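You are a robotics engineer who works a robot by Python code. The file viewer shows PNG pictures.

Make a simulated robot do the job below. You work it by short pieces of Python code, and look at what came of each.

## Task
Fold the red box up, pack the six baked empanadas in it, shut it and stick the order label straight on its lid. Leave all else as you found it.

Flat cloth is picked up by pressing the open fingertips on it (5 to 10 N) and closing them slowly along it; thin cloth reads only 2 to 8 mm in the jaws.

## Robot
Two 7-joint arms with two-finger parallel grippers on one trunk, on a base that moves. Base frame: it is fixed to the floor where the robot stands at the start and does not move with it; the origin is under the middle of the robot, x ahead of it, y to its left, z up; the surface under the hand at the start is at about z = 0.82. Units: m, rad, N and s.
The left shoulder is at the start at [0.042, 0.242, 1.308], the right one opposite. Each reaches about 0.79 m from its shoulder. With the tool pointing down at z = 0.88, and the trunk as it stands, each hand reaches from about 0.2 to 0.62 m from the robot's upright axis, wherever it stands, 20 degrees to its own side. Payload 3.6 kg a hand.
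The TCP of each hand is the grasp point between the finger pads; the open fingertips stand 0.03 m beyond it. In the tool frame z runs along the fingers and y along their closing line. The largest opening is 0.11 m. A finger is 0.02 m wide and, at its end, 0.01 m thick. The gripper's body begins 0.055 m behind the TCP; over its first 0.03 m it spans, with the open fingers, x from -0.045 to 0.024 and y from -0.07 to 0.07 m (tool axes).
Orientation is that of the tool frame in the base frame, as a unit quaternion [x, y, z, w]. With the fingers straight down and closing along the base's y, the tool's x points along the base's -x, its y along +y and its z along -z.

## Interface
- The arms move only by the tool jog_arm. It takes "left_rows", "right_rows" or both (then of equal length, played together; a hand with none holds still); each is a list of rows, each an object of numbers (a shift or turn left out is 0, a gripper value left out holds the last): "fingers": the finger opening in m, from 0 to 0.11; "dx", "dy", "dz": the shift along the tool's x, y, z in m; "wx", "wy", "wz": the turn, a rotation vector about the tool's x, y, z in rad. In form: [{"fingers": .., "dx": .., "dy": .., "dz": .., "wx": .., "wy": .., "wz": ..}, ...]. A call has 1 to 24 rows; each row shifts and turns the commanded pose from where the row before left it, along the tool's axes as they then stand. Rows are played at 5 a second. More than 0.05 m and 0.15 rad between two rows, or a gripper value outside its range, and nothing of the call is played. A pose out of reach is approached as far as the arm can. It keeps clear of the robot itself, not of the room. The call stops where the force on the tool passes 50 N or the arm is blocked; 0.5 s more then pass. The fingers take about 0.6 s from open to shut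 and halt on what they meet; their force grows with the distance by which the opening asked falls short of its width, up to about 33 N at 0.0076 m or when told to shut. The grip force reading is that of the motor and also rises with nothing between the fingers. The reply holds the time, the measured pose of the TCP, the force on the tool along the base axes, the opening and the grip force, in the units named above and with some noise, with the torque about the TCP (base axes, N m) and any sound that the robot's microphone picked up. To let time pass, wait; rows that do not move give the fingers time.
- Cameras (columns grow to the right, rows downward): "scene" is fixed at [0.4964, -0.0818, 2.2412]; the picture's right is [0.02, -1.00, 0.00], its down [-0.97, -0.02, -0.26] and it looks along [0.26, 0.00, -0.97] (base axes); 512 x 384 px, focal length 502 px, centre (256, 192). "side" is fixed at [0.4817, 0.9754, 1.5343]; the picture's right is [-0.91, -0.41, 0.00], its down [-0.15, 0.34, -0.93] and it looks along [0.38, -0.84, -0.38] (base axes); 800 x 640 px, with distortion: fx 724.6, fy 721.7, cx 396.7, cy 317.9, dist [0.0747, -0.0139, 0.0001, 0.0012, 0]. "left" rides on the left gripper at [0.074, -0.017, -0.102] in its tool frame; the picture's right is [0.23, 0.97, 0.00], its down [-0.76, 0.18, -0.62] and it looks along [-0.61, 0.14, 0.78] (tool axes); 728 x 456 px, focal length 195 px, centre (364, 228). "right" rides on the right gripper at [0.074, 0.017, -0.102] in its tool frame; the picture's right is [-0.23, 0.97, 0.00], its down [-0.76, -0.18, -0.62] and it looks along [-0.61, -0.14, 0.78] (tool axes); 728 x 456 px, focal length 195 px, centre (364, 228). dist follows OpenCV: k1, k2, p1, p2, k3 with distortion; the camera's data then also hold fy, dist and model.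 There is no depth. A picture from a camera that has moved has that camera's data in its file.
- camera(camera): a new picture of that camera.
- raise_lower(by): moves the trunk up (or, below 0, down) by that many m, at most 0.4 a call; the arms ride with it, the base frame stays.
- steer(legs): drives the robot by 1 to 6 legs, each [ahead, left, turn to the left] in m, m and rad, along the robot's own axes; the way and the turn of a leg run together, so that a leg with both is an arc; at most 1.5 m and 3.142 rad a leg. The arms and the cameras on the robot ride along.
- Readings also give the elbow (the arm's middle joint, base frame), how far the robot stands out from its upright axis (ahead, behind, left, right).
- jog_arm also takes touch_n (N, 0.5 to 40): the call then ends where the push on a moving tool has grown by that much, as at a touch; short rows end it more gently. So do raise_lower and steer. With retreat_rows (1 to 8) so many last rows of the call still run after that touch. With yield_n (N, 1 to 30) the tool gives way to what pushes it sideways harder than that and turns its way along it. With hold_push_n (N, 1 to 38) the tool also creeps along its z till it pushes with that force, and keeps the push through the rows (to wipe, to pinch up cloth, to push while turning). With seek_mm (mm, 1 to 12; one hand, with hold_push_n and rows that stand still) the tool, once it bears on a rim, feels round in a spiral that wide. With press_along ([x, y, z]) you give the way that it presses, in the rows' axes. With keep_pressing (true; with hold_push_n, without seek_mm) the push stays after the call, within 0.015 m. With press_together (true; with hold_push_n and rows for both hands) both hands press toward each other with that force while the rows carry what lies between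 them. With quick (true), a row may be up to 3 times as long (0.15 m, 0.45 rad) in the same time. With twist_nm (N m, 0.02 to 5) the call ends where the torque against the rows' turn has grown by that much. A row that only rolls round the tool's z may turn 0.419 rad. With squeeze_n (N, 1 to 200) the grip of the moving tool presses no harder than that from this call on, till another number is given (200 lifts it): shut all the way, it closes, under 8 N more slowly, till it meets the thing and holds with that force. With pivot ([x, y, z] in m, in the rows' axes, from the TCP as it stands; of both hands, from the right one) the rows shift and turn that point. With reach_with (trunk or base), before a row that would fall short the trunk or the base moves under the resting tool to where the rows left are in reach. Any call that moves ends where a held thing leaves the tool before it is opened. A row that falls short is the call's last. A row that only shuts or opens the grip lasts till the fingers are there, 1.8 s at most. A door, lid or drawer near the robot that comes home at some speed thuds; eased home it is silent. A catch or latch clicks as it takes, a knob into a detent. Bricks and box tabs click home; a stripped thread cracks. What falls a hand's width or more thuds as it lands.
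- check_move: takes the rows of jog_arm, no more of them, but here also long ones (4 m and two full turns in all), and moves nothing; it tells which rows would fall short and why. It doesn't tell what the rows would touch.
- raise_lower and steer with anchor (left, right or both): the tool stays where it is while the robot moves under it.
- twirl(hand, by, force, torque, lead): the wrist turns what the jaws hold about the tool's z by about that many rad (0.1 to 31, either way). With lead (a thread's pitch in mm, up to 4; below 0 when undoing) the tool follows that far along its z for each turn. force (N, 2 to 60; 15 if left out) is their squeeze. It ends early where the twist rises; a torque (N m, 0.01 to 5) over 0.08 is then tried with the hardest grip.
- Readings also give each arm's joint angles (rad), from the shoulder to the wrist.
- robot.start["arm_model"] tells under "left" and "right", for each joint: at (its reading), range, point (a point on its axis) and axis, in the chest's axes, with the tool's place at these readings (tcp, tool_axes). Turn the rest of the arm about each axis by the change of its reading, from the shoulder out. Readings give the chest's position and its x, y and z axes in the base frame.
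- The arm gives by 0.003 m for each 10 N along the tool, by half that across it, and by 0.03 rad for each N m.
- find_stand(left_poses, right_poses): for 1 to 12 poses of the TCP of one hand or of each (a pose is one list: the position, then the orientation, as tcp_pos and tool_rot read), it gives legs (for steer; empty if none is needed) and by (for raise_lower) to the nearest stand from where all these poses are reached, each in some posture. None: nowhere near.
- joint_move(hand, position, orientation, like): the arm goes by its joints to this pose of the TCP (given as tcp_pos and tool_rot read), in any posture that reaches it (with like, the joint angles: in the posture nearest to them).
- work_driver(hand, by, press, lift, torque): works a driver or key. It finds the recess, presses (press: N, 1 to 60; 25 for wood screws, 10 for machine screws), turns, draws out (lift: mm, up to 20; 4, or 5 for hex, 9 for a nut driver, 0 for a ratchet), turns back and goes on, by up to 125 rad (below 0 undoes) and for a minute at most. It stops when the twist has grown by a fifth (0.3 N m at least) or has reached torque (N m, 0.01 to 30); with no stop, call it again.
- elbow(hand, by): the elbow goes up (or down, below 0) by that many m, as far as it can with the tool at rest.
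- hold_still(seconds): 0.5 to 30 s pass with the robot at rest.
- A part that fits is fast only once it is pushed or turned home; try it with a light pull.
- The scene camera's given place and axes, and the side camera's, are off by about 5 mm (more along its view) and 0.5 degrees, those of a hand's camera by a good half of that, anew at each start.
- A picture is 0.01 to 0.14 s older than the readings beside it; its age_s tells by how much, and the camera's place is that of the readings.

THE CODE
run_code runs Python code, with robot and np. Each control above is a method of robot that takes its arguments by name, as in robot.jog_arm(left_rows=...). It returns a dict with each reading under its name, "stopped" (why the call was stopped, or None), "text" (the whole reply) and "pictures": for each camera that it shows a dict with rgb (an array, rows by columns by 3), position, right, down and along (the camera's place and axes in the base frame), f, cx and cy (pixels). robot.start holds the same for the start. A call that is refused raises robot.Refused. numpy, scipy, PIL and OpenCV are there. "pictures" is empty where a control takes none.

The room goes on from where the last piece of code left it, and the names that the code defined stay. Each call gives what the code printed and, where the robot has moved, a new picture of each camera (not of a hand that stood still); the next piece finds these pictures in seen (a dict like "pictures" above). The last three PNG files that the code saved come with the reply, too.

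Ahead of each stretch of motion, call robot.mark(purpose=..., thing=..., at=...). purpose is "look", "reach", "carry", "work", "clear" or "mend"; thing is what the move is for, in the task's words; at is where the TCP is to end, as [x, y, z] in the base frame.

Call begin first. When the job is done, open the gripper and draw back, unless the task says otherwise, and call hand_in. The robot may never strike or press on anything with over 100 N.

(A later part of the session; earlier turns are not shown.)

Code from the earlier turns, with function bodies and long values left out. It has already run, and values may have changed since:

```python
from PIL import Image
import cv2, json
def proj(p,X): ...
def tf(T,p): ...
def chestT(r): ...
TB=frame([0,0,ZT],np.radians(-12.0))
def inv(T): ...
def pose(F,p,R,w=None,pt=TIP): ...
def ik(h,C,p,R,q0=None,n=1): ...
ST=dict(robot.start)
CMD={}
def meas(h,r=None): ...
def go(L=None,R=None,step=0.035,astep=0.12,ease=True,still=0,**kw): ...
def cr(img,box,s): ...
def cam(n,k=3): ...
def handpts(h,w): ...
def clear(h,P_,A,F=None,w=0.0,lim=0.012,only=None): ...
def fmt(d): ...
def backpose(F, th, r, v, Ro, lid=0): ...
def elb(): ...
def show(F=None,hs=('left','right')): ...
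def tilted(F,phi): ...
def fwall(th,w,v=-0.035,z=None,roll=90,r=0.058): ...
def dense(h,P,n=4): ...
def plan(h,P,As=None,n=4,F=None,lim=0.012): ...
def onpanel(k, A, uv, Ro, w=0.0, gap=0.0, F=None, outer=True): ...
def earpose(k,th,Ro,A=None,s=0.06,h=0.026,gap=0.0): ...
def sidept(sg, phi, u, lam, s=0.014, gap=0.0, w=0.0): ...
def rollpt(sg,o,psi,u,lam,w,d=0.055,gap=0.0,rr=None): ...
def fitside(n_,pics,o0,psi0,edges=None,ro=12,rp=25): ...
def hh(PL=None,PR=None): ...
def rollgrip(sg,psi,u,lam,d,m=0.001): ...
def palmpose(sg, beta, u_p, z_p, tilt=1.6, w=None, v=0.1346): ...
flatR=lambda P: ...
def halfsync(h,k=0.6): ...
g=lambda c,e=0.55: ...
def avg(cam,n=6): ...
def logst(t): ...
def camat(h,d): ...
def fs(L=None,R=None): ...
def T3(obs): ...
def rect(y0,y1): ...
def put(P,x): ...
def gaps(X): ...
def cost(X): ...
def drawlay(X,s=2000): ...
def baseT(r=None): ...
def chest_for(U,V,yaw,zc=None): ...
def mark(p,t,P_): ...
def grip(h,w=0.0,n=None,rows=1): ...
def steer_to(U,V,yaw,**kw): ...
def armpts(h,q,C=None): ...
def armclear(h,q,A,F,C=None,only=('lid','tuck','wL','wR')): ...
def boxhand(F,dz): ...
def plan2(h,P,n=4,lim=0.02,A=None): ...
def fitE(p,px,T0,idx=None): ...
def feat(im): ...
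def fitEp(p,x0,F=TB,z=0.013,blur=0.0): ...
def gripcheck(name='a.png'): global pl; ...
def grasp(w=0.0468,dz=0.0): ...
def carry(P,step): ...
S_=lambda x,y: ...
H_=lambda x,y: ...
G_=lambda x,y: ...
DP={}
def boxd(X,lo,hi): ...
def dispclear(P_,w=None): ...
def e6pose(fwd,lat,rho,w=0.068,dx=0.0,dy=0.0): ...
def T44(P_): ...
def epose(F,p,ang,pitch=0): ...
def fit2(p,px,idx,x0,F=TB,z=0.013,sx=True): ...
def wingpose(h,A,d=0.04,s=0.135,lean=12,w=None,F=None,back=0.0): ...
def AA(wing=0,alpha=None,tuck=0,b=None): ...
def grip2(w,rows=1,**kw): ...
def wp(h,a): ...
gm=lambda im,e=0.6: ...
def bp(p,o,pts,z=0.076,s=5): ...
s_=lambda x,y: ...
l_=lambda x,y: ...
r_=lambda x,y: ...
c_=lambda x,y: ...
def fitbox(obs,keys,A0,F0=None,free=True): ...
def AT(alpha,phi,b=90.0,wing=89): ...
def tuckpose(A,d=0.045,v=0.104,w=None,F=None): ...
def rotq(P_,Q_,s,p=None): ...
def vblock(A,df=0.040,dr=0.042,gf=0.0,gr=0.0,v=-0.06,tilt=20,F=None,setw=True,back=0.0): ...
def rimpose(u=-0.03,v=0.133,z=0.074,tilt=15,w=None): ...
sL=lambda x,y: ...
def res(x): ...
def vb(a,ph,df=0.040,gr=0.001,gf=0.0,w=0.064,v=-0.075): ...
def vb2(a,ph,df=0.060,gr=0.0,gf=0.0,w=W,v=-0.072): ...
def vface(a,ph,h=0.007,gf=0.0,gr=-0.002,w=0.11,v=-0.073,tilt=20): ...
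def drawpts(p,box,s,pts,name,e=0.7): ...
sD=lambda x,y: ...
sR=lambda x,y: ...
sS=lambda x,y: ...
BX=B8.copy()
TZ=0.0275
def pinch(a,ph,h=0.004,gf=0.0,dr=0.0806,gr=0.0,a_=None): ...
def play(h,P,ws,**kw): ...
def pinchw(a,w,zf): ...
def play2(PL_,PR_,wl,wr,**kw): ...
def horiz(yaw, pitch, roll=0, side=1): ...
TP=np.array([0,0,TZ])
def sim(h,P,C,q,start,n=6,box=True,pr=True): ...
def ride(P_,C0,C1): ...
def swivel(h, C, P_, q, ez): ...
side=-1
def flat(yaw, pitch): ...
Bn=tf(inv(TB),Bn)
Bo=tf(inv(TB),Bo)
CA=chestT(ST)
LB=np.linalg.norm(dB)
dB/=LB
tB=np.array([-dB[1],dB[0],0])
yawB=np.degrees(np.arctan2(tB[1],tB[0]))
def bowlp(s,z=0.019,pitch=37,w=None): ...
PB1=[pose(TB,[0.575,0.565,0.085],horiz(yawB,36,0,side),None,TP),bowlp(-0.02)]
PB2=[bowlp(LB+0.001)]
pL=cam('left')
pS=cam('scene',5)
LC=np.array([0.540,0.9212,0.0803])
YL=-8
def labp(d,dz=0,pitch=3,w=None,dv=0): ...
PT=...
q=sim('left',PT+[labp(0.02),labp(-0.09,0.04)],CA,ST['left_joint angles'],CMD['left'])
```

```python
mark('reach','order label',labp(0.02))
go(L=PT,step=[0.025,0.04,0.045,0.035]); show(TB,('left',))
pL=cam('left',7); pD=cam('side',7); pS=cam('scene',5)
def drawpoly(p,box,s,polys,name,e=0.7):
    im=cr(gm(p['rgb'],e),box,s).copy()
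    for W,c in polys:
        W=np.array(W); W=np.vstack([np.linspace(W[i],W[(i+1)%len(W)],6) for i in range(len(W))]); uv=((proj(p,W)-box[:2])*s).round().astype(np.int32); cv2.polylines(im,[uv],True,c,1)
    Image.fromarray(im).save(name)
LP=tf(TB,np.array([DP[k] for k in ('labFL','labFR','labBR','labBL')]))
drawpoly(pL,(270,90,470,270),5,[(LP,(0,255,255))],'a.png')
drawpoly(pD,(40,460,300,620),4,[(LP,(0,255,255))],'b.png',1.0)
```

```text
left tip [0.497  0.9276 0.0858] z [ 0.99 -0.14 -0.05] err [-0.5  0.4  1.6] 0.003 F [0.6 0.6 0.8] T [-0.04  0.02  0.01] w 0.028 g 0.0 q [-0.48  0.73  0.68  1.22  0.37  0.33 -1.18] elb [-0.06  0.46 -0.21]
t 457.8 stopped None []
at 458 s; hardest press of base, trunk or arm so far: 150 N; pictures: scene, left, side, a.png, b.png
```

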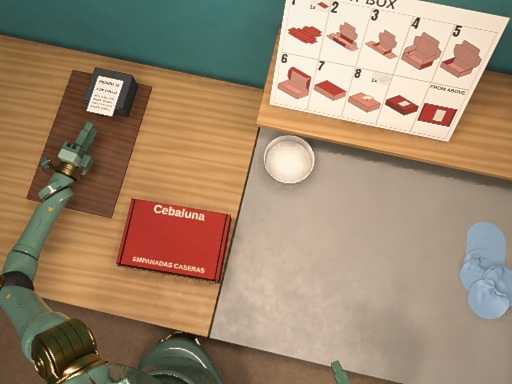

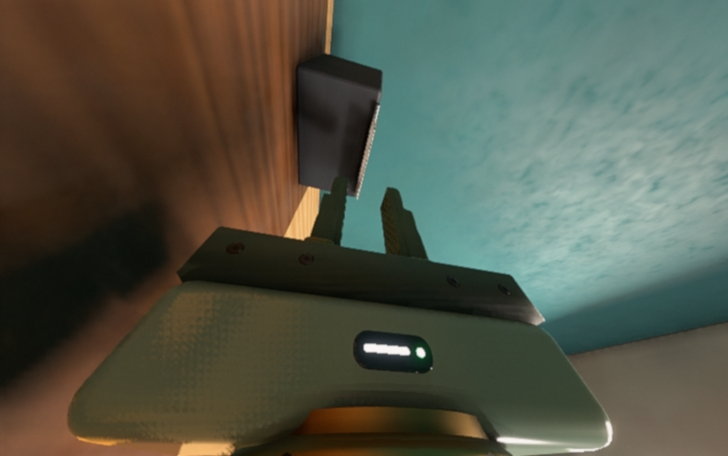

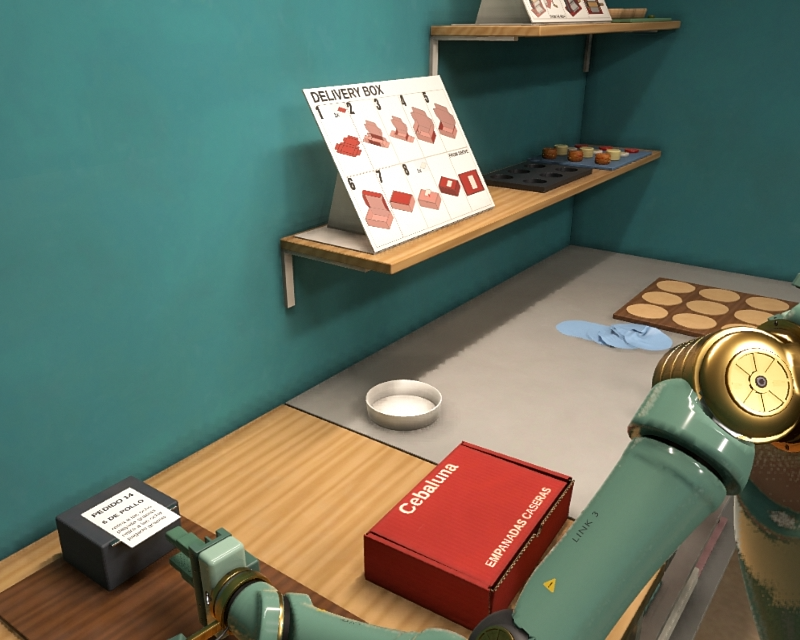

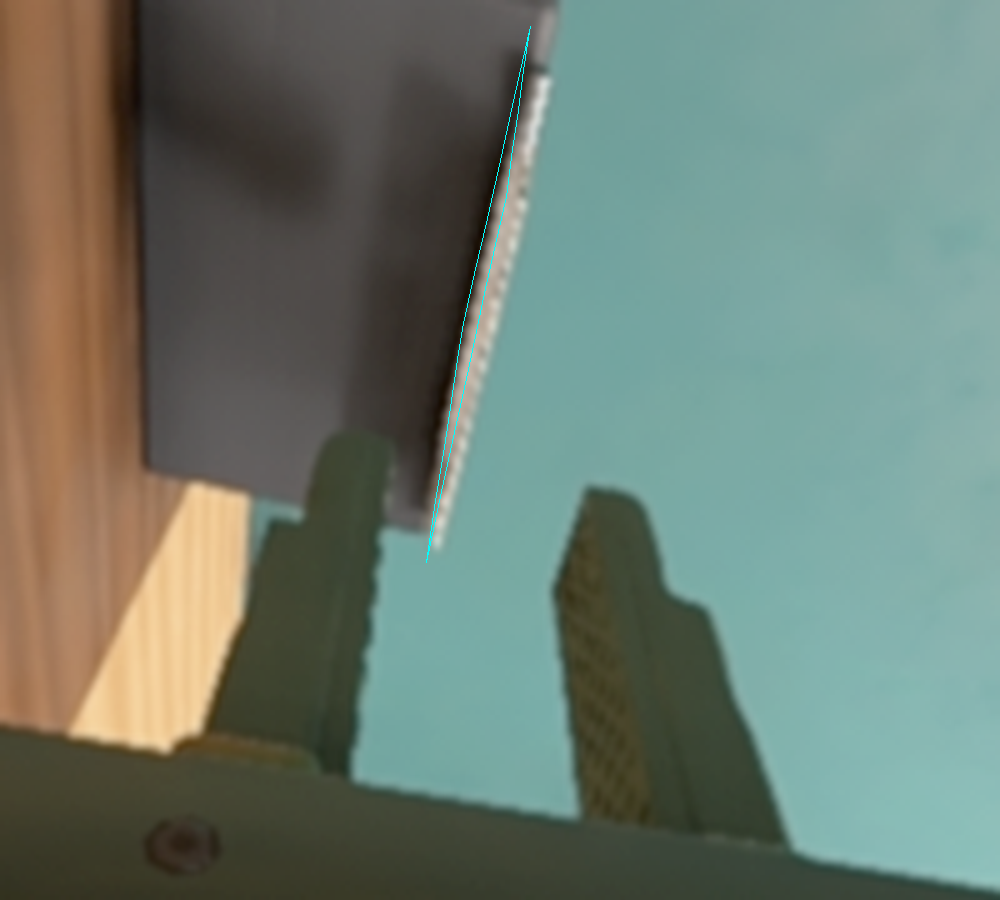

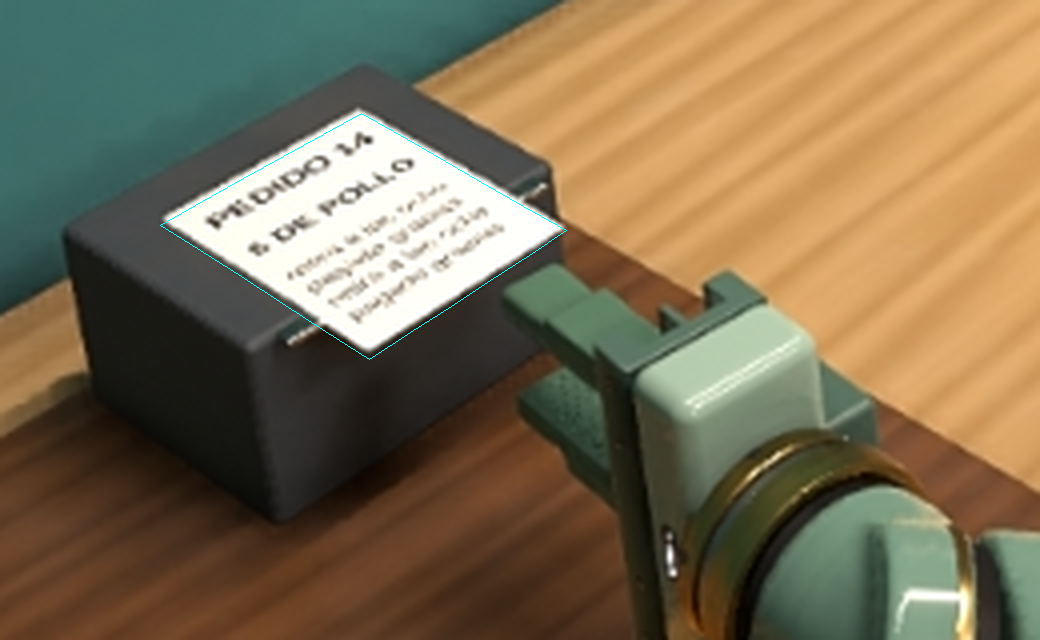

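```python
p_,R_=meas('left')
pts=[(p_+R_@np.array([x,y,TZ]),(255,255,0)) for x in (-0.01,0.01) for y in (-0.014,0.014)]+[(tf(TB,DP[k]),(255,0,0)) for k in ('labFL','labFR','lipL','topFL','botFL','botFR','topBL')]
drawpts(pL,(270,30,470,250),4.5,pts,'a.png',0.55)
drawpts(pD,(100,470,260,600),6.5,pts,'b.png',1.0)
drawpts(pS,(65,60,145,150),11,pts,'c.png',1.0)
print(np.round(tf(inv(TB),pL['position']),4))
```

```text
[0.374  1.0168 0.0756]
at 458 s; hardest press of base, trunk or arm so far: 150 N; pictures: a.png, b.png, c.png
```

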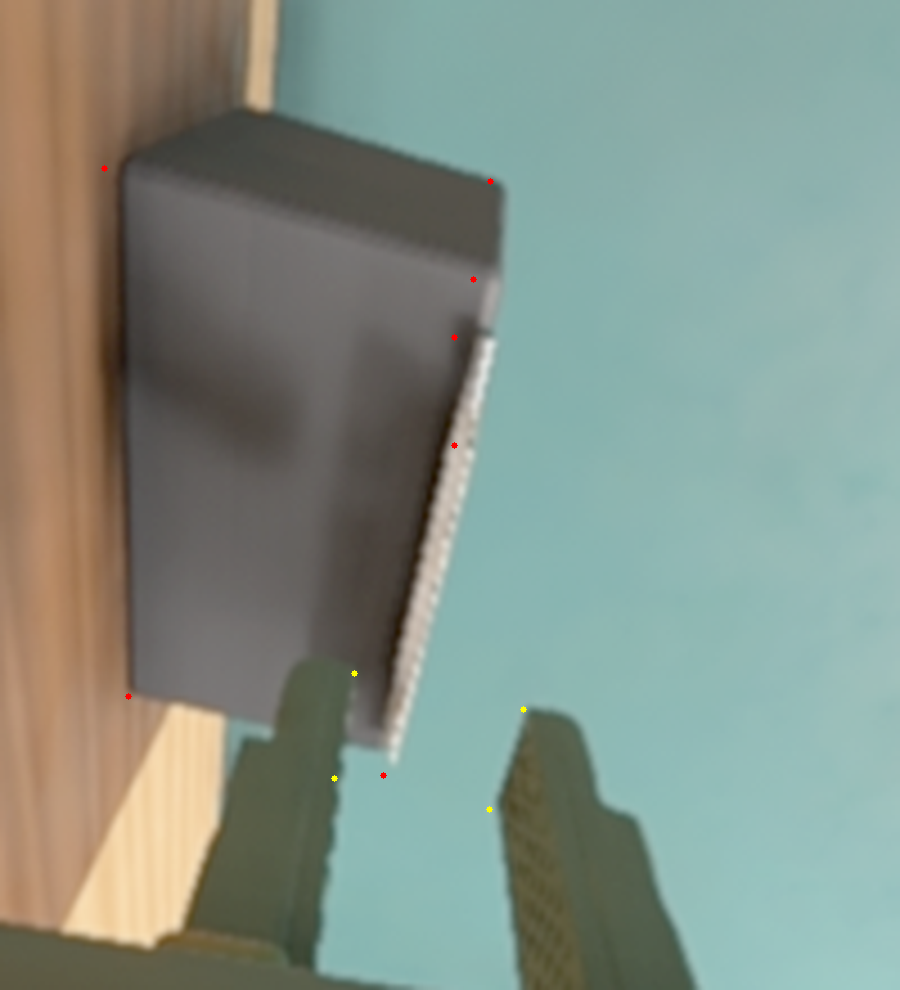

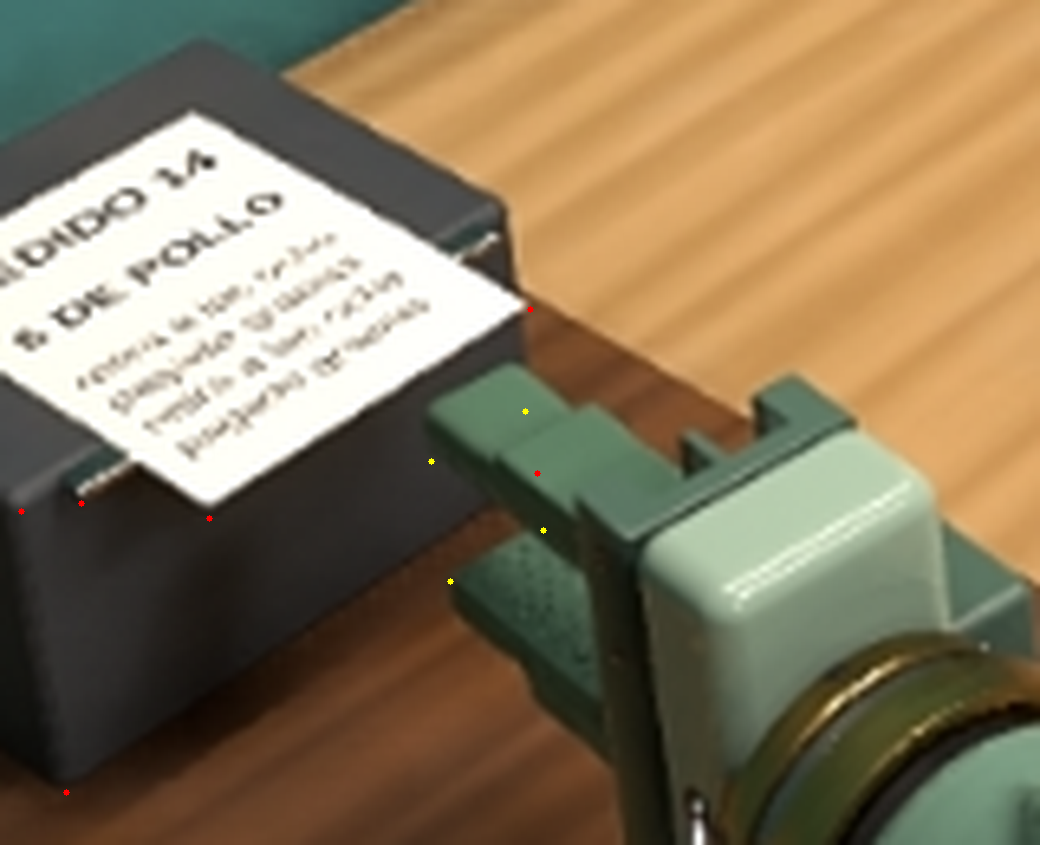

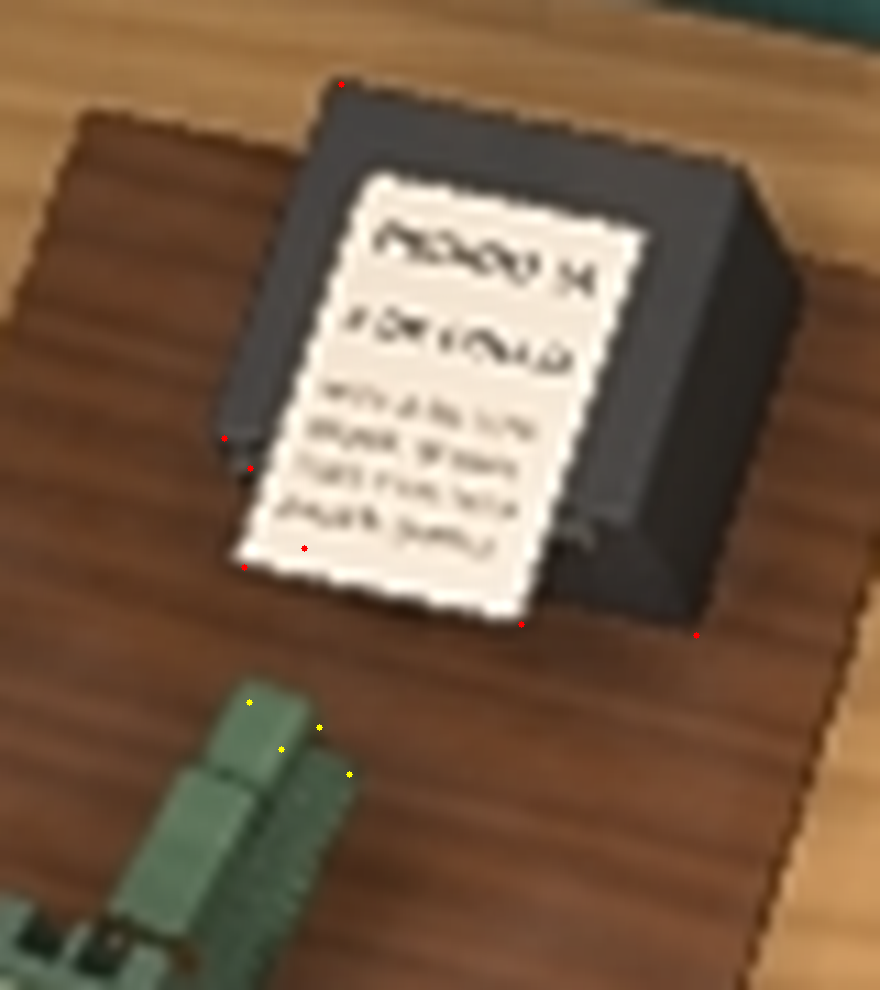

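```python
LC[2]=0.0826
G=labp(0.021); print(dispclear((G[0],G[1],0.028)))
mark('reach','order label',G)
go(L=[labp(-0.012,0.0003),G],step=[0.02,0.012],still=1); show(TB,('left',))
pL=cam('left',5); pD=cam('side',5)
Image.fromarray(cr(gm(pL['rgb'],0.55),(270,60,470,260),4.5)).save('a.png'); Image.fromarray(cr(pD['rgb'],(60,470,240,600),5.5)).save('b.png')
```

```text
(np.float64(0.006855086078587758), np.float64(0.007749659570947646), np.float64(0.030994462443786785))
left tip [0.5626 0.9177 0.0812] z [ 0.99 -0.14 -0.05] err [-0.8 -0.2 -1.3] 0.003 F [-0.5 -0.2  0.1] T [-0.02  0.01 -0.05] w 0.028 g 0.0 q [-0.19  0.9   0.43  0.86  0.32  0.44 -1.12] elb [ 0.01  0.49 -0.19]
t 459.3 stopped None []
at 459 s; hardest press of base, trunk or arm so far: 150 N; pictures: scene, left, side, a.png, b.png
```

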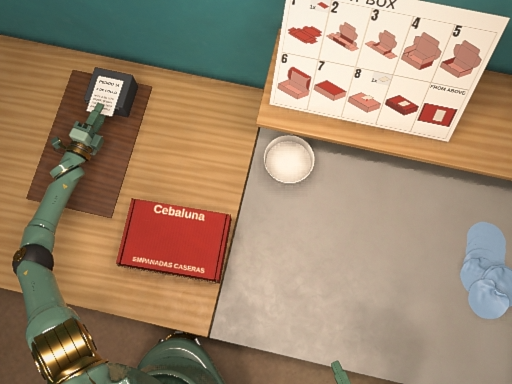

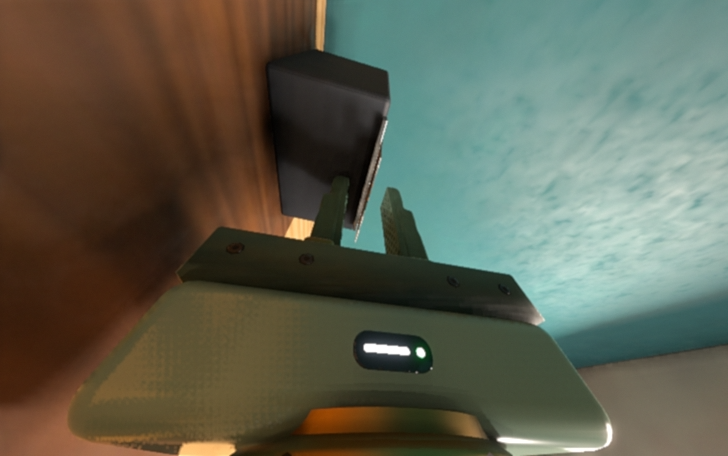

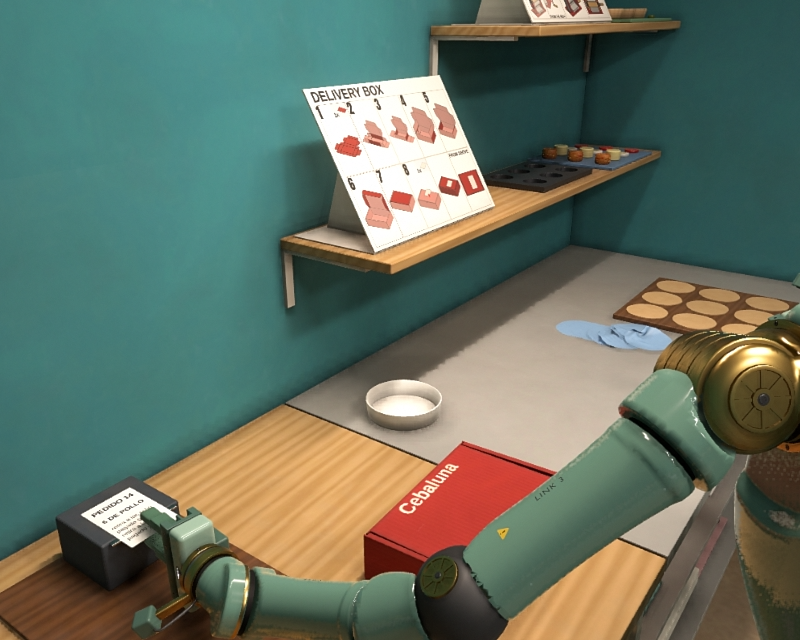

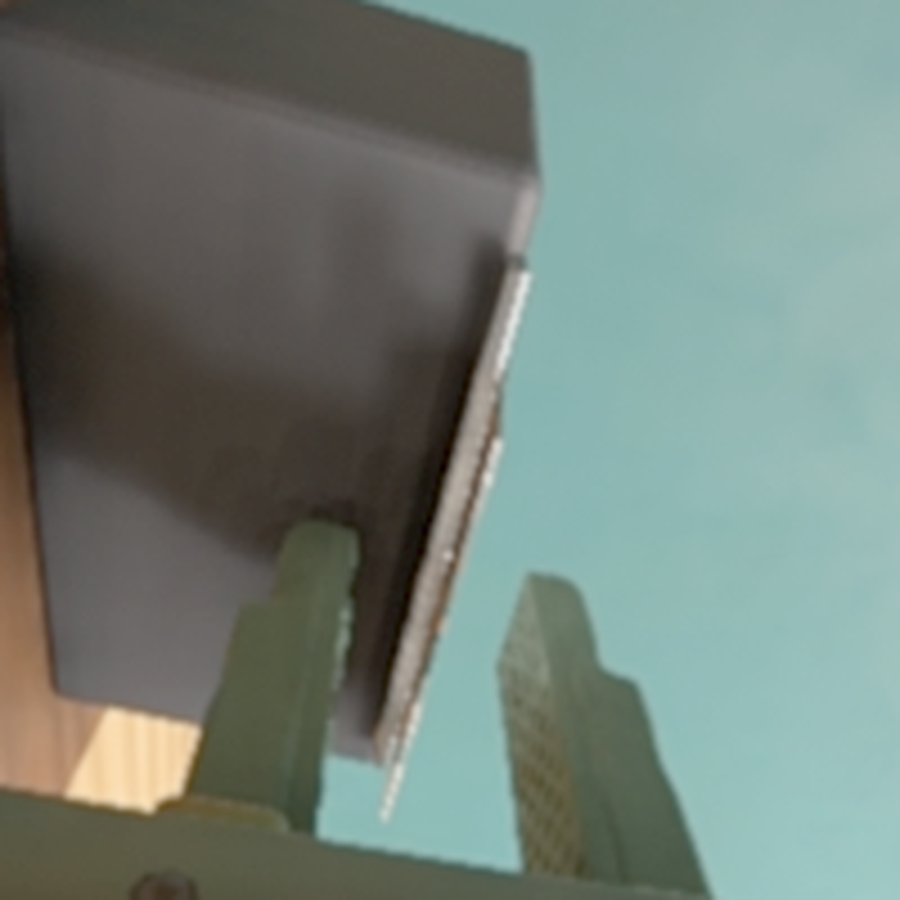

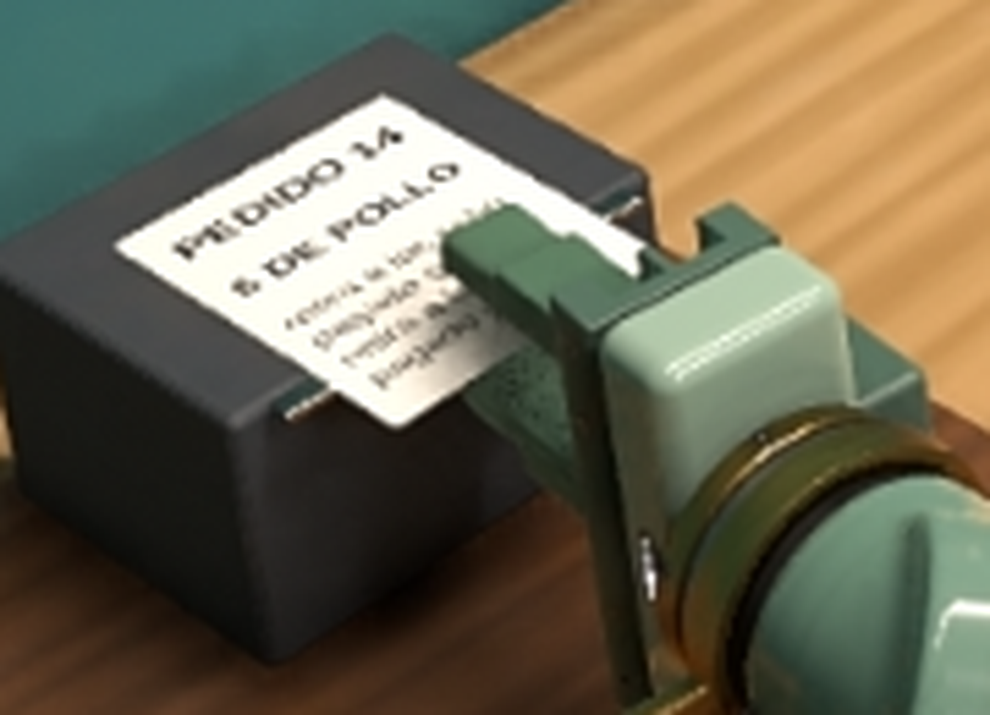

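```python
G2=labp(0.021,0.0018,pitch=1.5,w=0.0)
play('left',[G2,G2,G2],[0.0,None,None]); show(TB,('left',))
pL=cam('left',5); pD=cam('side',5)
Image.fromarray(cr(gm(pL['rgb'],0.55),(270,60,470,260),4.5)).save('a.png'); Image.fromarray(cr(pD['rgb'],(60,470,240,600),5.5)).save('b.png')
```

```text
left tip [0.5606 0.9193 0.0831] z [ 0.99 -0.14 -0.03] err [-2.9  1.4 -1.2] 0.003 F [-1.9 -1.  -0.3] T [-0.02  0.02 -0.04] w 0.0 g 33.2 q [-0.18  0.89  0.44  0.85  0.31  0.47 -1.14] elb [ 0.01  0.49 -0.19]
t 460.0 stopped None []
at 460 s; hardest press of base, trunk or arm so far: 150 N; pictures: scene, left, side, a.png, b.png
```

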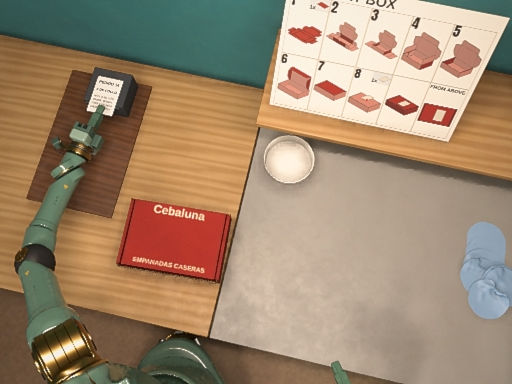

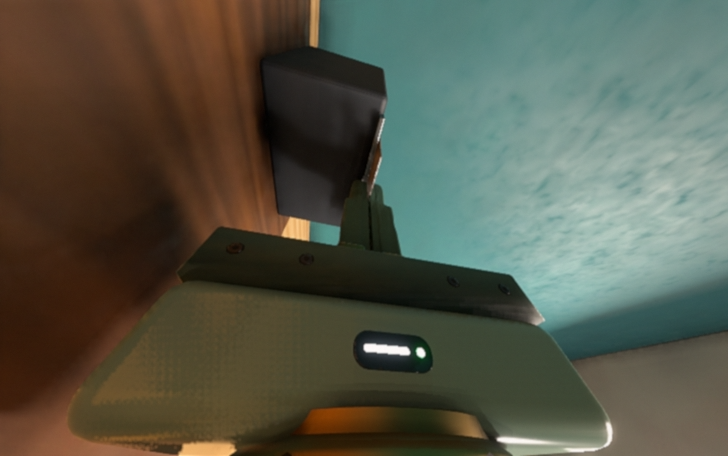

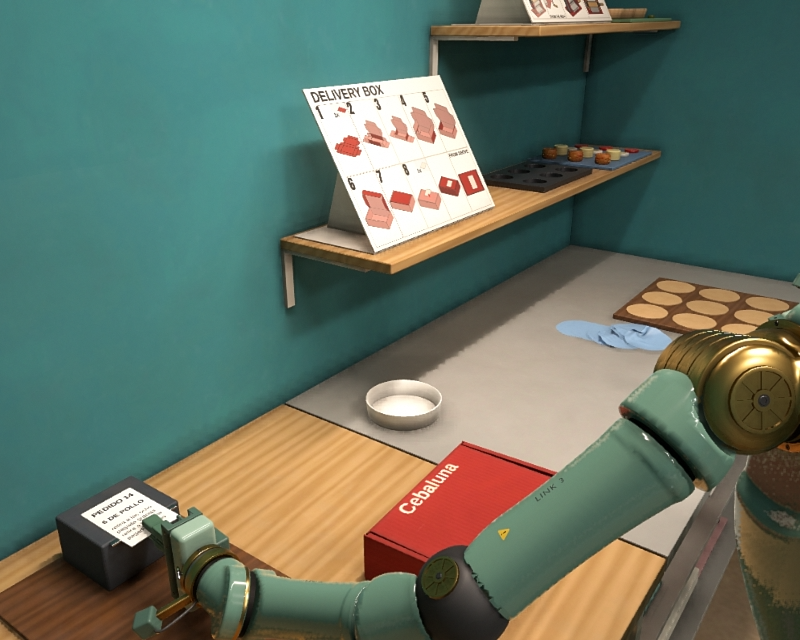

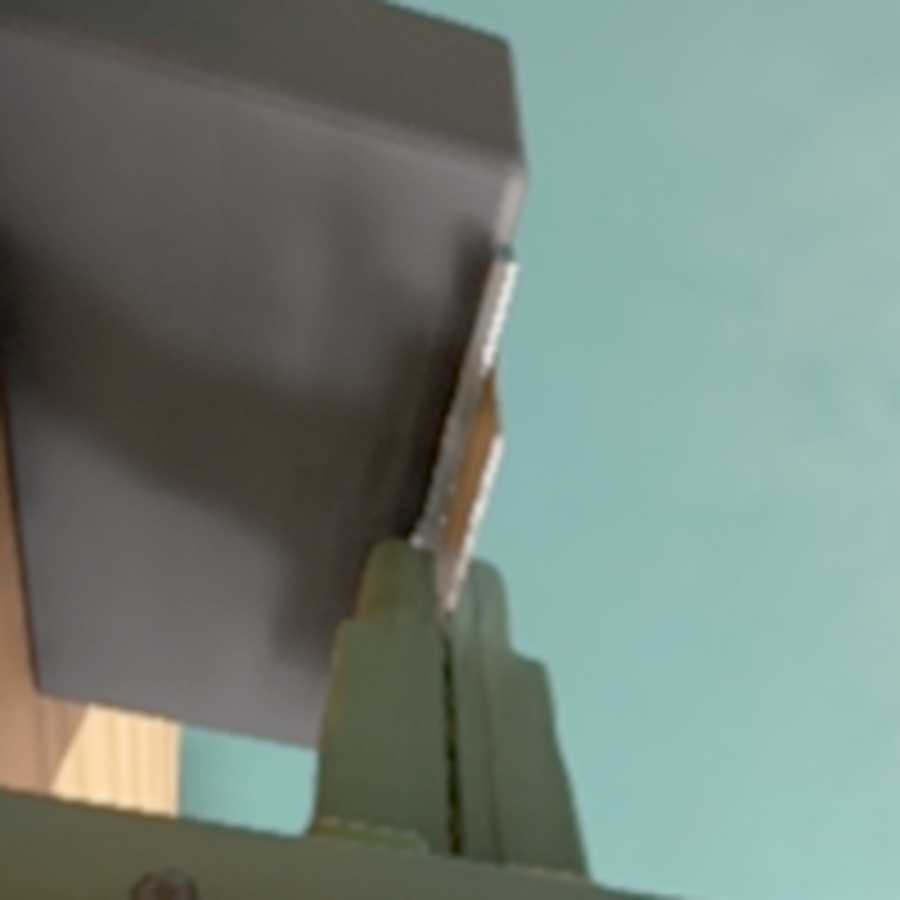

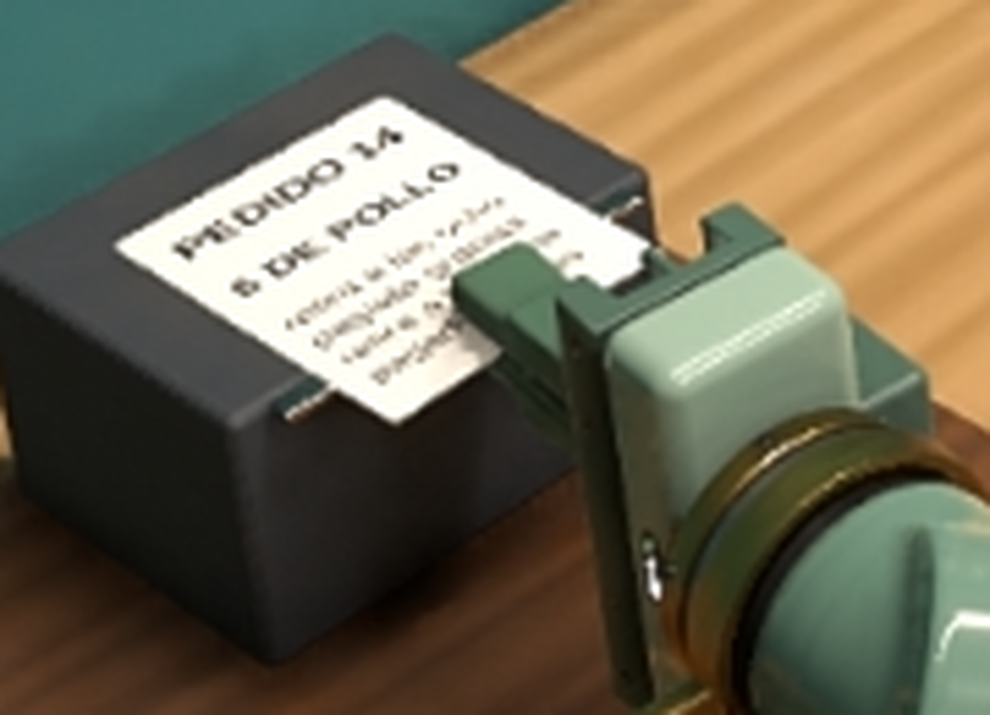

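```python
p_,R_=meas('left'); LP0=np.array([DP[k] for k in ('labFL','labFR','labBR','labBL')]); LP0[:,2]=0.083; LP0[:2,0]+=0.0005
LABT=(tf(TB,LP0)-p_)@R_; print(np.round(LABT,4))
G3=labp(0.004,0.018,pitch=1.5)
mark('carry','order label',pose(BX,[-0.04,-0.018,0.09],horiz(YL,8,0,side),None,TP))
go(L=[G3],step=0.006,touch_n=12); show(TB,('left',))
pL=cam('left',5); pD=cam('side',5)
Image.fromarray(cr(gm(pL['rgb'],0.55),(250,30,450,230),4.5)).save('a.png'); Image.fromarray(cr(pD['rgb'],(50,460,240,600),5.3)).save('b.png')
```

```text
[[ 0.0371 -0.0007  0.0042]
 [-0.039  -0.0006  0.0149]
 [-0.0245  0.0024  0.1304]
 [ 0.0522  0.0023  0.1199]]
left tip [0.5455 0.921  0.0997] z [ 0.99 -0.14 -0.03] err [-0.9  0.6 -0.8] 0.005 F [ 0.5 -1.3  0.1] T [ 0.   -0.02  0.01] w 0.0 g 32.8 q [-0.33  0.86  0.55  1.03  0.42  0.38 -1.19] elb [-0.02  0.49 -0.19]
t 461.6 stopped None []
at 462 s; hardest press of base, trunk or arm so far: 150 N; pictures: scene, left, side, a.png, b.png
```

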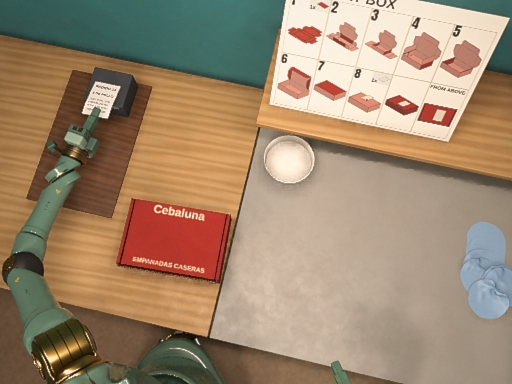

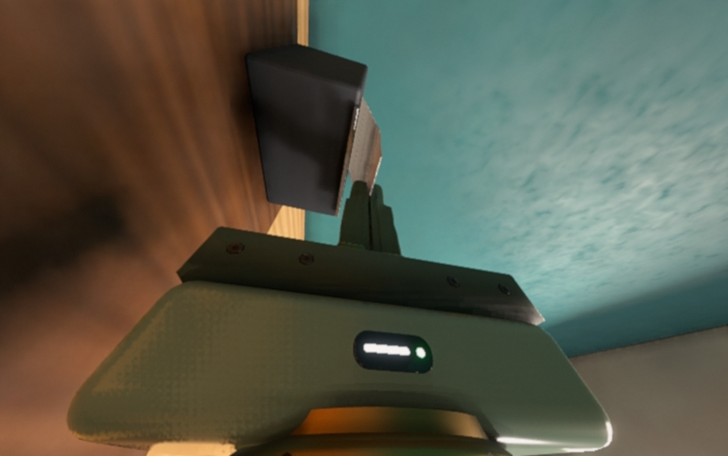

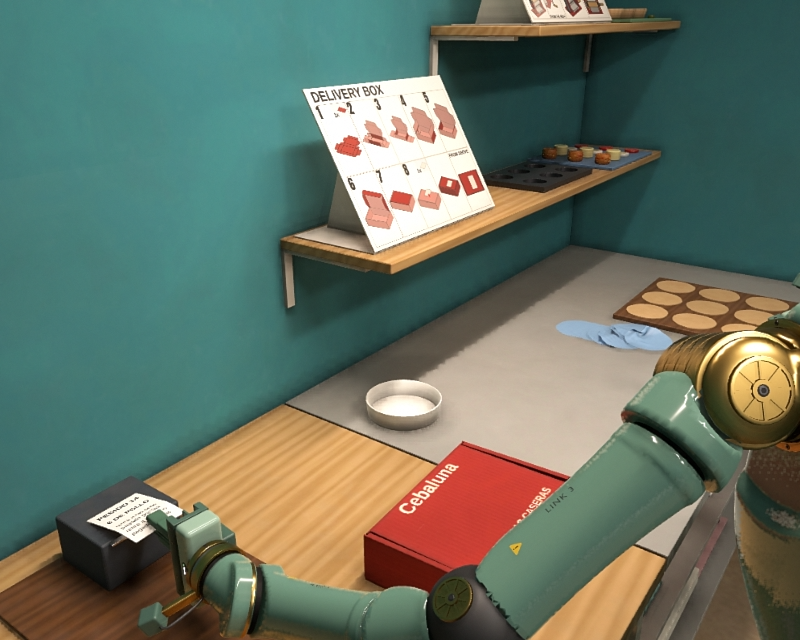

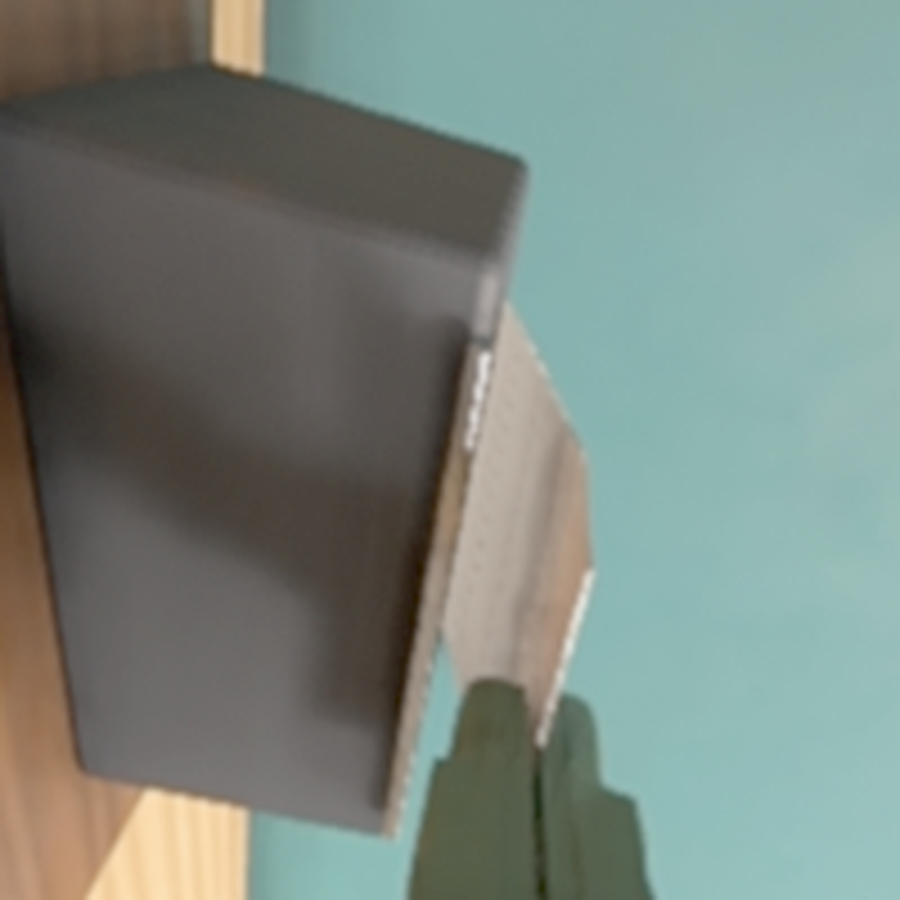

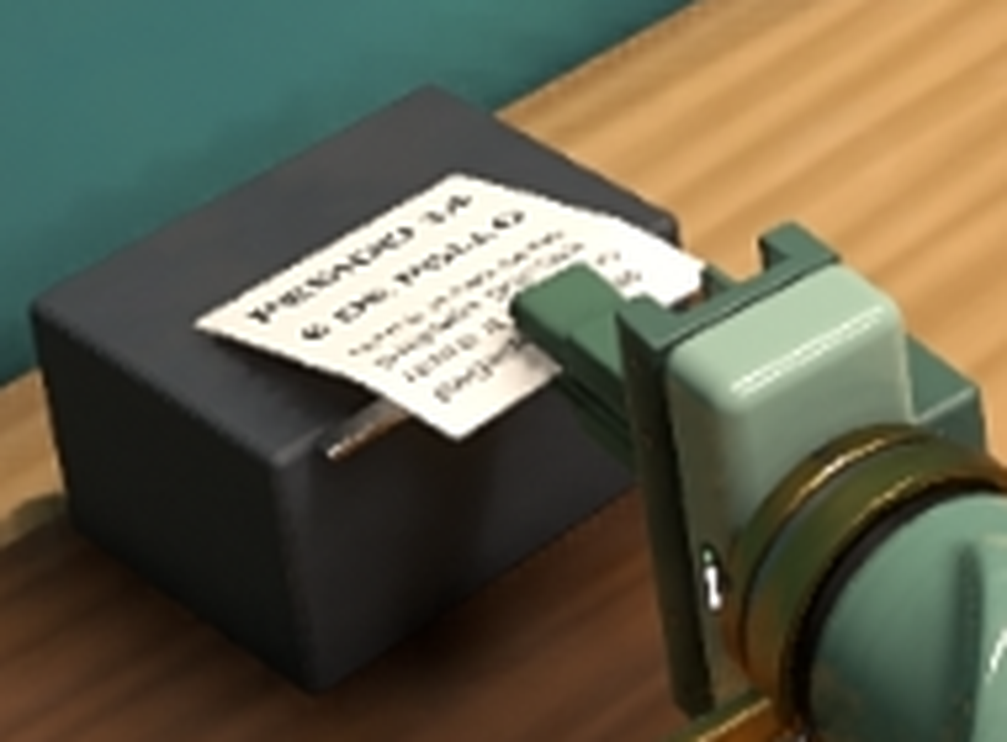

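```python
def simanchor(h,P_,S0,S1,q,n=12):
    for s in np.linspace(0,1,n+1)[1:]:
        C=chest_for(*(np.array(S0)+(np.array(S1)-np.array(S0))*s)); e,q,el=ik(h,C,P_[0],P_[1],q)
        if int(round(s*n))%4==0: print('  anchor e %.4f'%e,np.round(q,2),np.round(tf(inv(C),el),2))
    return q
SA=(-0.287,0.577,-44.9)
for SB in [(-0.39,0.49,0),(-0.40,0.44,6)]:
  for tip in ([0.40,0.86,0.17],[0.36,0.78,0.17]):
    print(SB,tip)
    H1=labp(-0.03,0.055,pitch=1.5); H2=pose(TB,tip,horiz(YL,5,0,side),None,TP)
    q=sim('left',[H1,H2],CA,ST['left_joint angles'],CMD['left']); q=simanchor('left',H2,SA,SB,q); CB=chest_for(*SB)
    PB_=[pose(TB,[0.215,0.63,0.15],horiz(3+YL,8,0,side),0.0,TP),pose(TB,[0.197,0.596,0.09],horiz(3+YL,8,0,side),0.0,TP)]
    sim('left',PB_,CB,q,H2,n=12)
    q2=swivel('left',CB,H2,q,-0.12); print('  up',np.round(q2,2)); sim('left',PB_,CB,q2,H2,n=12)
```

```text
(-0.39, 0.49, 0) [0.4, 0.86, 0.17]
tip [0.51  0.925 0.138] e 0.0000 [-0.53  0.78  0.77  1.32  0.48  0.22 -1.17] elb [-0.07  0.47 -0.19] j2min 0.78 ey 0.47 zmin 0.069 trunk r 0.351 box 0.150
tip [0.4  0.86 0.17] e 0.0000 [-0.64  0.39  0.95  1.98  0.51 -0.24 -1.15] elb [-0.13  0.38 -0.24] j2min 0.39 ey 0.38 zmin 0.107 trunk r 0.269 box 0.122
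  anchor e 0.0000 [-0.26  0.66  0.58  1.79  0.5  -0.3  -1.16] [-0.02  0.45 -0.23]
  anchor e 0.0000 [ 0.33  0.78 -0.03  1.45  0.53 -0.23 -1.22] [ 0.12  0.46 -0.2 ]
  anchor e 0.0000 [ 1.08  0.62 -0.97  0.83  0.69  0.11 -1.24] [ 0.26  0.4  -0.11]
tip [0.215 0.63  0.15 ] e 0.0001 [ 0.21 -0.11 -0.18  1.9  -0.04 -0.66 -1.3 ] elb [ 0.11  0.2  -0.3 ] j2min -0.11 ey 0.20 zmin 0.111 trunk r 0.177 box 0.057
tip [0.197 0.596 0.09 ] e 0.0000 [ 0.11 -0.22 -0.18  1.76 -0.26 -0.4  -1.33] elb [ 0.08  0.17 -0.3 ] j2min -0.22 ey 0.17 zmin 0.070 trunk r 0.136 box 0.062
  up [ 1.05  0.6  -0.87  0.83  0.2   0.09 -0.83]
tip [0.215 0.63  0.15 ] e 0.0001 [ 0.29  0.15 -0.4   1.9  -0.22 -0.77 -0.78] elb [ 0.13  0.28 -0.29] j2min 0.15 ey 0.28 zmin 0.115 trunk r 0.214 box 0.057
tip [0.197 0.596 0.09 ] e 0.0000 [ 0.18  0.03 -0.4   1.76 -0.54 -0.57 -0.7 ] elb [ 0.1   0.24 -0.3 ] j2min 0.03 ey 0.24 zmin 0.070 trunk r 0.195 box 0.062
(-0.39, 0.49, 0) [0.36, 0.78, 0.17]
tip [0.51  0.925 0.138] e 0.0000 [-0.53  0.78  0.77  1.32  0.48  0.22 -1.17] elb [-0.07  0.47 -0.19] j2min 0.78 ey 0.47 zmin 0.069 trunk r 0.351 box 0.150
tip [0.36 0.78 0.17] e 0.0001 [-0.47  0.15  0.86  2.23  0.41 -0.46 -1.2 ] elb [-0.1   0.31 -0.28] j2min 0.15 ey 0.31 zmin 0.106 trunk r 0.225 box 0.074
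  anchor e 0.0000 [-0.16  0.37  0.54  2.04  0.4  -0.53 -1.23] [-0.    0.37 -0.29]
  anchor e 0.0000 [ 0.25  0.46  0.14  1.73  0.41 -0.49 -1.29] [ 0.12  0.38 -0.26]
  anchor e 0.0000 [ 0.71  0.39 -0.31  1.26  0.5  -0.3  -1.43] [ 0.23  0.35 -0.2 ]
tip [0.215 0.63  0.15 ] e 0.0000 [ 0.2  -0.14 -0.16  1.9  -0.02 -0.65 -1.35] elb [ 0.11  0.19 -0.3 ] j2min -0.14 ey 0.19 zmin 0.109 trunk r 0.171 box 0.058
tip [0.197 0.596 0.09 ] e 0.0000 [ 0.1  -0.23 -0.17  1.76 -0.23 -0.4  -1.38] elb [ 0.08  0.17 -0.3 ] j2min -0.23 ey 0.17 zmin 0.070 trunk r 0.131 box 0.062
  up [ 1.02  0.71 -1.1   1.26 -0.55 -0.38  0.31]
tip [0.215 0.63  0.15 ] e 0.0000 [ 0.79  0.63 -1.16  1.9  -0.21 -1.2   0.21] elb [ 0.22  0.41 -0.18] j2min 0.63 ey 0.41 zmin 0.130 trunk r 0.334 box 0.058
tip [0.197 0.596 0.09 ] e 0.0001 [ 0.7   0.52 -1.22  1.76 -0.4  -1.2   0.32] elb [ 0.21  0.37 -0.21] j2min 0.52 ey 0.37 zmin 0.070 trunk r 0.291 box 0.063
(-0.4, 0.44, 6) [0.4, 0.86, 0.17]
tip [0.51  0.925 0.138] e 0.0000 [-0.53  0.78  0.77  1.32  0.48  0.22 -1.17] elb [-0.07  0.47 -0.19] j2min 0.78 ey 0.47 zmin 0.069 trunk r 0.351 box 0.150
tip [0.4  0.86 0.17] e 0.0000 [-0.64  0.39  0.95  1.98  0.51 -0.24 -1.15] elb [-0.13  0.38 -0.24] j2min 0.39 ey 0.38 zmin 0.107 trunk r 0.269 box 0.122
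  anchor e 0.0001 [-0.23  0.72  0.53  1.73  0.51 -0.26 -1.16] [-0.01  0.46 -0.22]
  anchor e 0.0000 [ 0.53  0.85 -0.3   1.28  0.6  -0.1  -1.23] [ 0.15  0.47 -0.17]
  anchor e 0.0239 [ 1.37  0.23 -2.31  0.03  1.11  0.6  -0.71] [ 0.32  0.33 -0.05]
tip [0.215 0.63  0.15 ] e 0.1543 [ 1.01 -0.16 -2.13  0.03  1.71  1.22 -1.97] elb [ 0.27  0.17 -0.18] j2min -0.16 ey 0.17 zmin -0.028 trunk r 0.218 box -0.042
tip [0.197 0.596 0.09 ] e 0.1526 [ 0.9  -0.24 -2.57  0.03  2.23  1.27 -2.12] elb [ 0.24  0.15 -0.2 ] j2min -0.24 ey 0.15 zmin -0.068 trunk r 0.192 box -0.042
  up [ 1.37  0.23 -2.49  0.04  1.29  0.61 -0.72]
tip [0.215 0.63  0.15 ] e 0.1543 [ 1.01 -0.16 -2.33  0.03  1.91  1.23 -1.97] elb [ 0.27  0.17 -0.18] j2min -0.16 ey 0.17 zmin -0.028 trunk r 0.219 box -0.042
tip [0.197 0.596 0.09 ] e 0.1526 [ 0.9  -0.24 -2.57  0.03  2.23  1.27 -2.12] elb [ 0.24  0.15 -0.2 ] j2min -0.24 ey 0.15 zmin -0.068 trunk r 0.192 box -0.042
(-0.4, 0.44, 6) [0.36, 0.78, 0.17]
tip [0.51  0.925 0.138] e 0.0000 [-0.53  0.78  0.77  1.32  0.48  0.22 -1.17] elb [-0.07  0.47 -0.19] j2min 0.78 ey 0.47 zmin 0.069 trunk r 0.351 box 0.150
tip [0.36 0.78 0.17] e 0.0001 [-0.47  0.15  0.86  2.23  0.41 -0.46 -1.2 ] elb [-0.1   0.31 -0.28] j2min 0.15 ey 0.31 zmin 0.106 trunk r 0.225 box 0.074
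  anchor e 0.0000 [-0.14  0.42  0.51  1.99  0.43 -0.5  -1.23] [ 0.01  0.38 -0.28]
  anchor e 0.0001 [ 0.34  0.53  0.02  1.61  0.48 -0.41 -1.31] [ 0.14  0.4  -0.24]
  anchor e 0.0000 [ 0.98  0.45 -0.75  0.96  0.74 -0.05 -1.47] [ 0.27  0.36 -0.14]
tip [0.215 0.63  0.15 ] e 0.0000 [ 0.31 -0.04 -0.2   1.79  0.13 -0.64 -1.39] elb [ 0.14  0.22 -0.29] j2min -0.04 ey 0.22 zmin 0.118 trunk r 0.192 box 0.058
tip [0.197 0.596 0.09 ] e 0.0001 [ 0.2  -0.13 -0.22  1.68 -0.04 -0.41 -1.43] elb [ 0.11  0.2  -0.3 ] j2min -0.13 ey 0.20 zmin 0.070 trunk r 0.172 box 0.062
  up [ 1.07  0.52 -0.99  0.95 -1.07 -0.09  0.56]
tip [0.215 0.63  0.15 ] e 0.0001 [ 1.    0.66 -1.37  1.79 -0.2  -1.07  0.32] elb [ 0.25  0.41 -0.14] j2min 0.59 ey 0.39 zmin 0.130 trunk r 0.384 box 0.058
tip [0.197 0.596 0.09 ] e 0.0001 [ 0.89  0.55 -1.41  1.68 -0.38 -1.1   0.43] elb [ 0.24  0.38 -0.17] j2min 0.55 ey 0.38 zmin 0.070 trunk r 0.336 box 0.063
at 462 s; hardest press of base, trunk or arm so far: 150 N; pictures: none, as the robot has not moved
```

```python
H1=labp(-0.015,0.065,pitch=1.5); H2=pose(TB,[0.385,0.81,0.185],horiz(YL,2,0,side),None,TP)
q=sim('left',[H1,H2],CA,ST['left_joint angles'],CMD['left']); q=simanchor('left',H2,SA,(-0.39,0.49,0),q)
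go(L=[H1,H2],step=[0.02,0.035]); show(TB,('left',))
pL=cam('left',5); pD=cam('side',5); pS=cam('scene',5); pR=cam('right',5)
Image.fromarray(cr(gm(pL['rgb'],0.6),(250,40,450,240),4.5)).save('a.png'); Image.fromarray(cr(pD['rgb'],(140,400,400,600),4)).save('b.png')
```

```text
tip [0.525 0.923 0.148] e 0.0000 [-0.51  0.82  0.75  1.29  0.49  0.2  -1.15] elb [-0.06  0.48 -0.18] j2min 0.82 ey 0.48 zmin 0.071 trunk r 0.357 box 0.150
tip [0.385 0.81  0.185] e 0.0001 [-0.5   0.26  0.91  2.13  0.44 -0.35 -1.19] elb [-0.11  0.34 -0.27] j2min 0.26 ey 0.34 zmin 0.113 trunk r 0.241 box 0.094
  anchor e 0.0000 [-0.16  0.49  0.56  1.93  0.42 -0.41 -1.21] [ 0.    0.4  -0.27]
  anchor e 0.0001 [ 0.31  0.58  0.09  1.6   0.43 -0.35 -1.27] [ 0.13  0.41 -0.24]
  anchor e 0.0000 [ 0.85  0.49 -0.5   1.08  0.55 -0.1  -1.39] [ 0.25  0.38 -0.17]
left tip [0.3858 0.8104 0.1838] z [ 0.99 -0.13 -0.03] err [-1.7  0.6 -1.2] 0.005 F [-0.8 -0.3  0.9] T [-0.02  0.03  0.  ] w 0.0 g 32.7 q [-0.5   0.26  0.91  2.13  0.43 -0.34 -1.19] elb [-0.11  0.34 -0.27]
t 464.0 stopped None []
at 464 s; hardest press of base, trunk or arm so far: 150 N; pictures: scene, left, side, a.png, b.png
```

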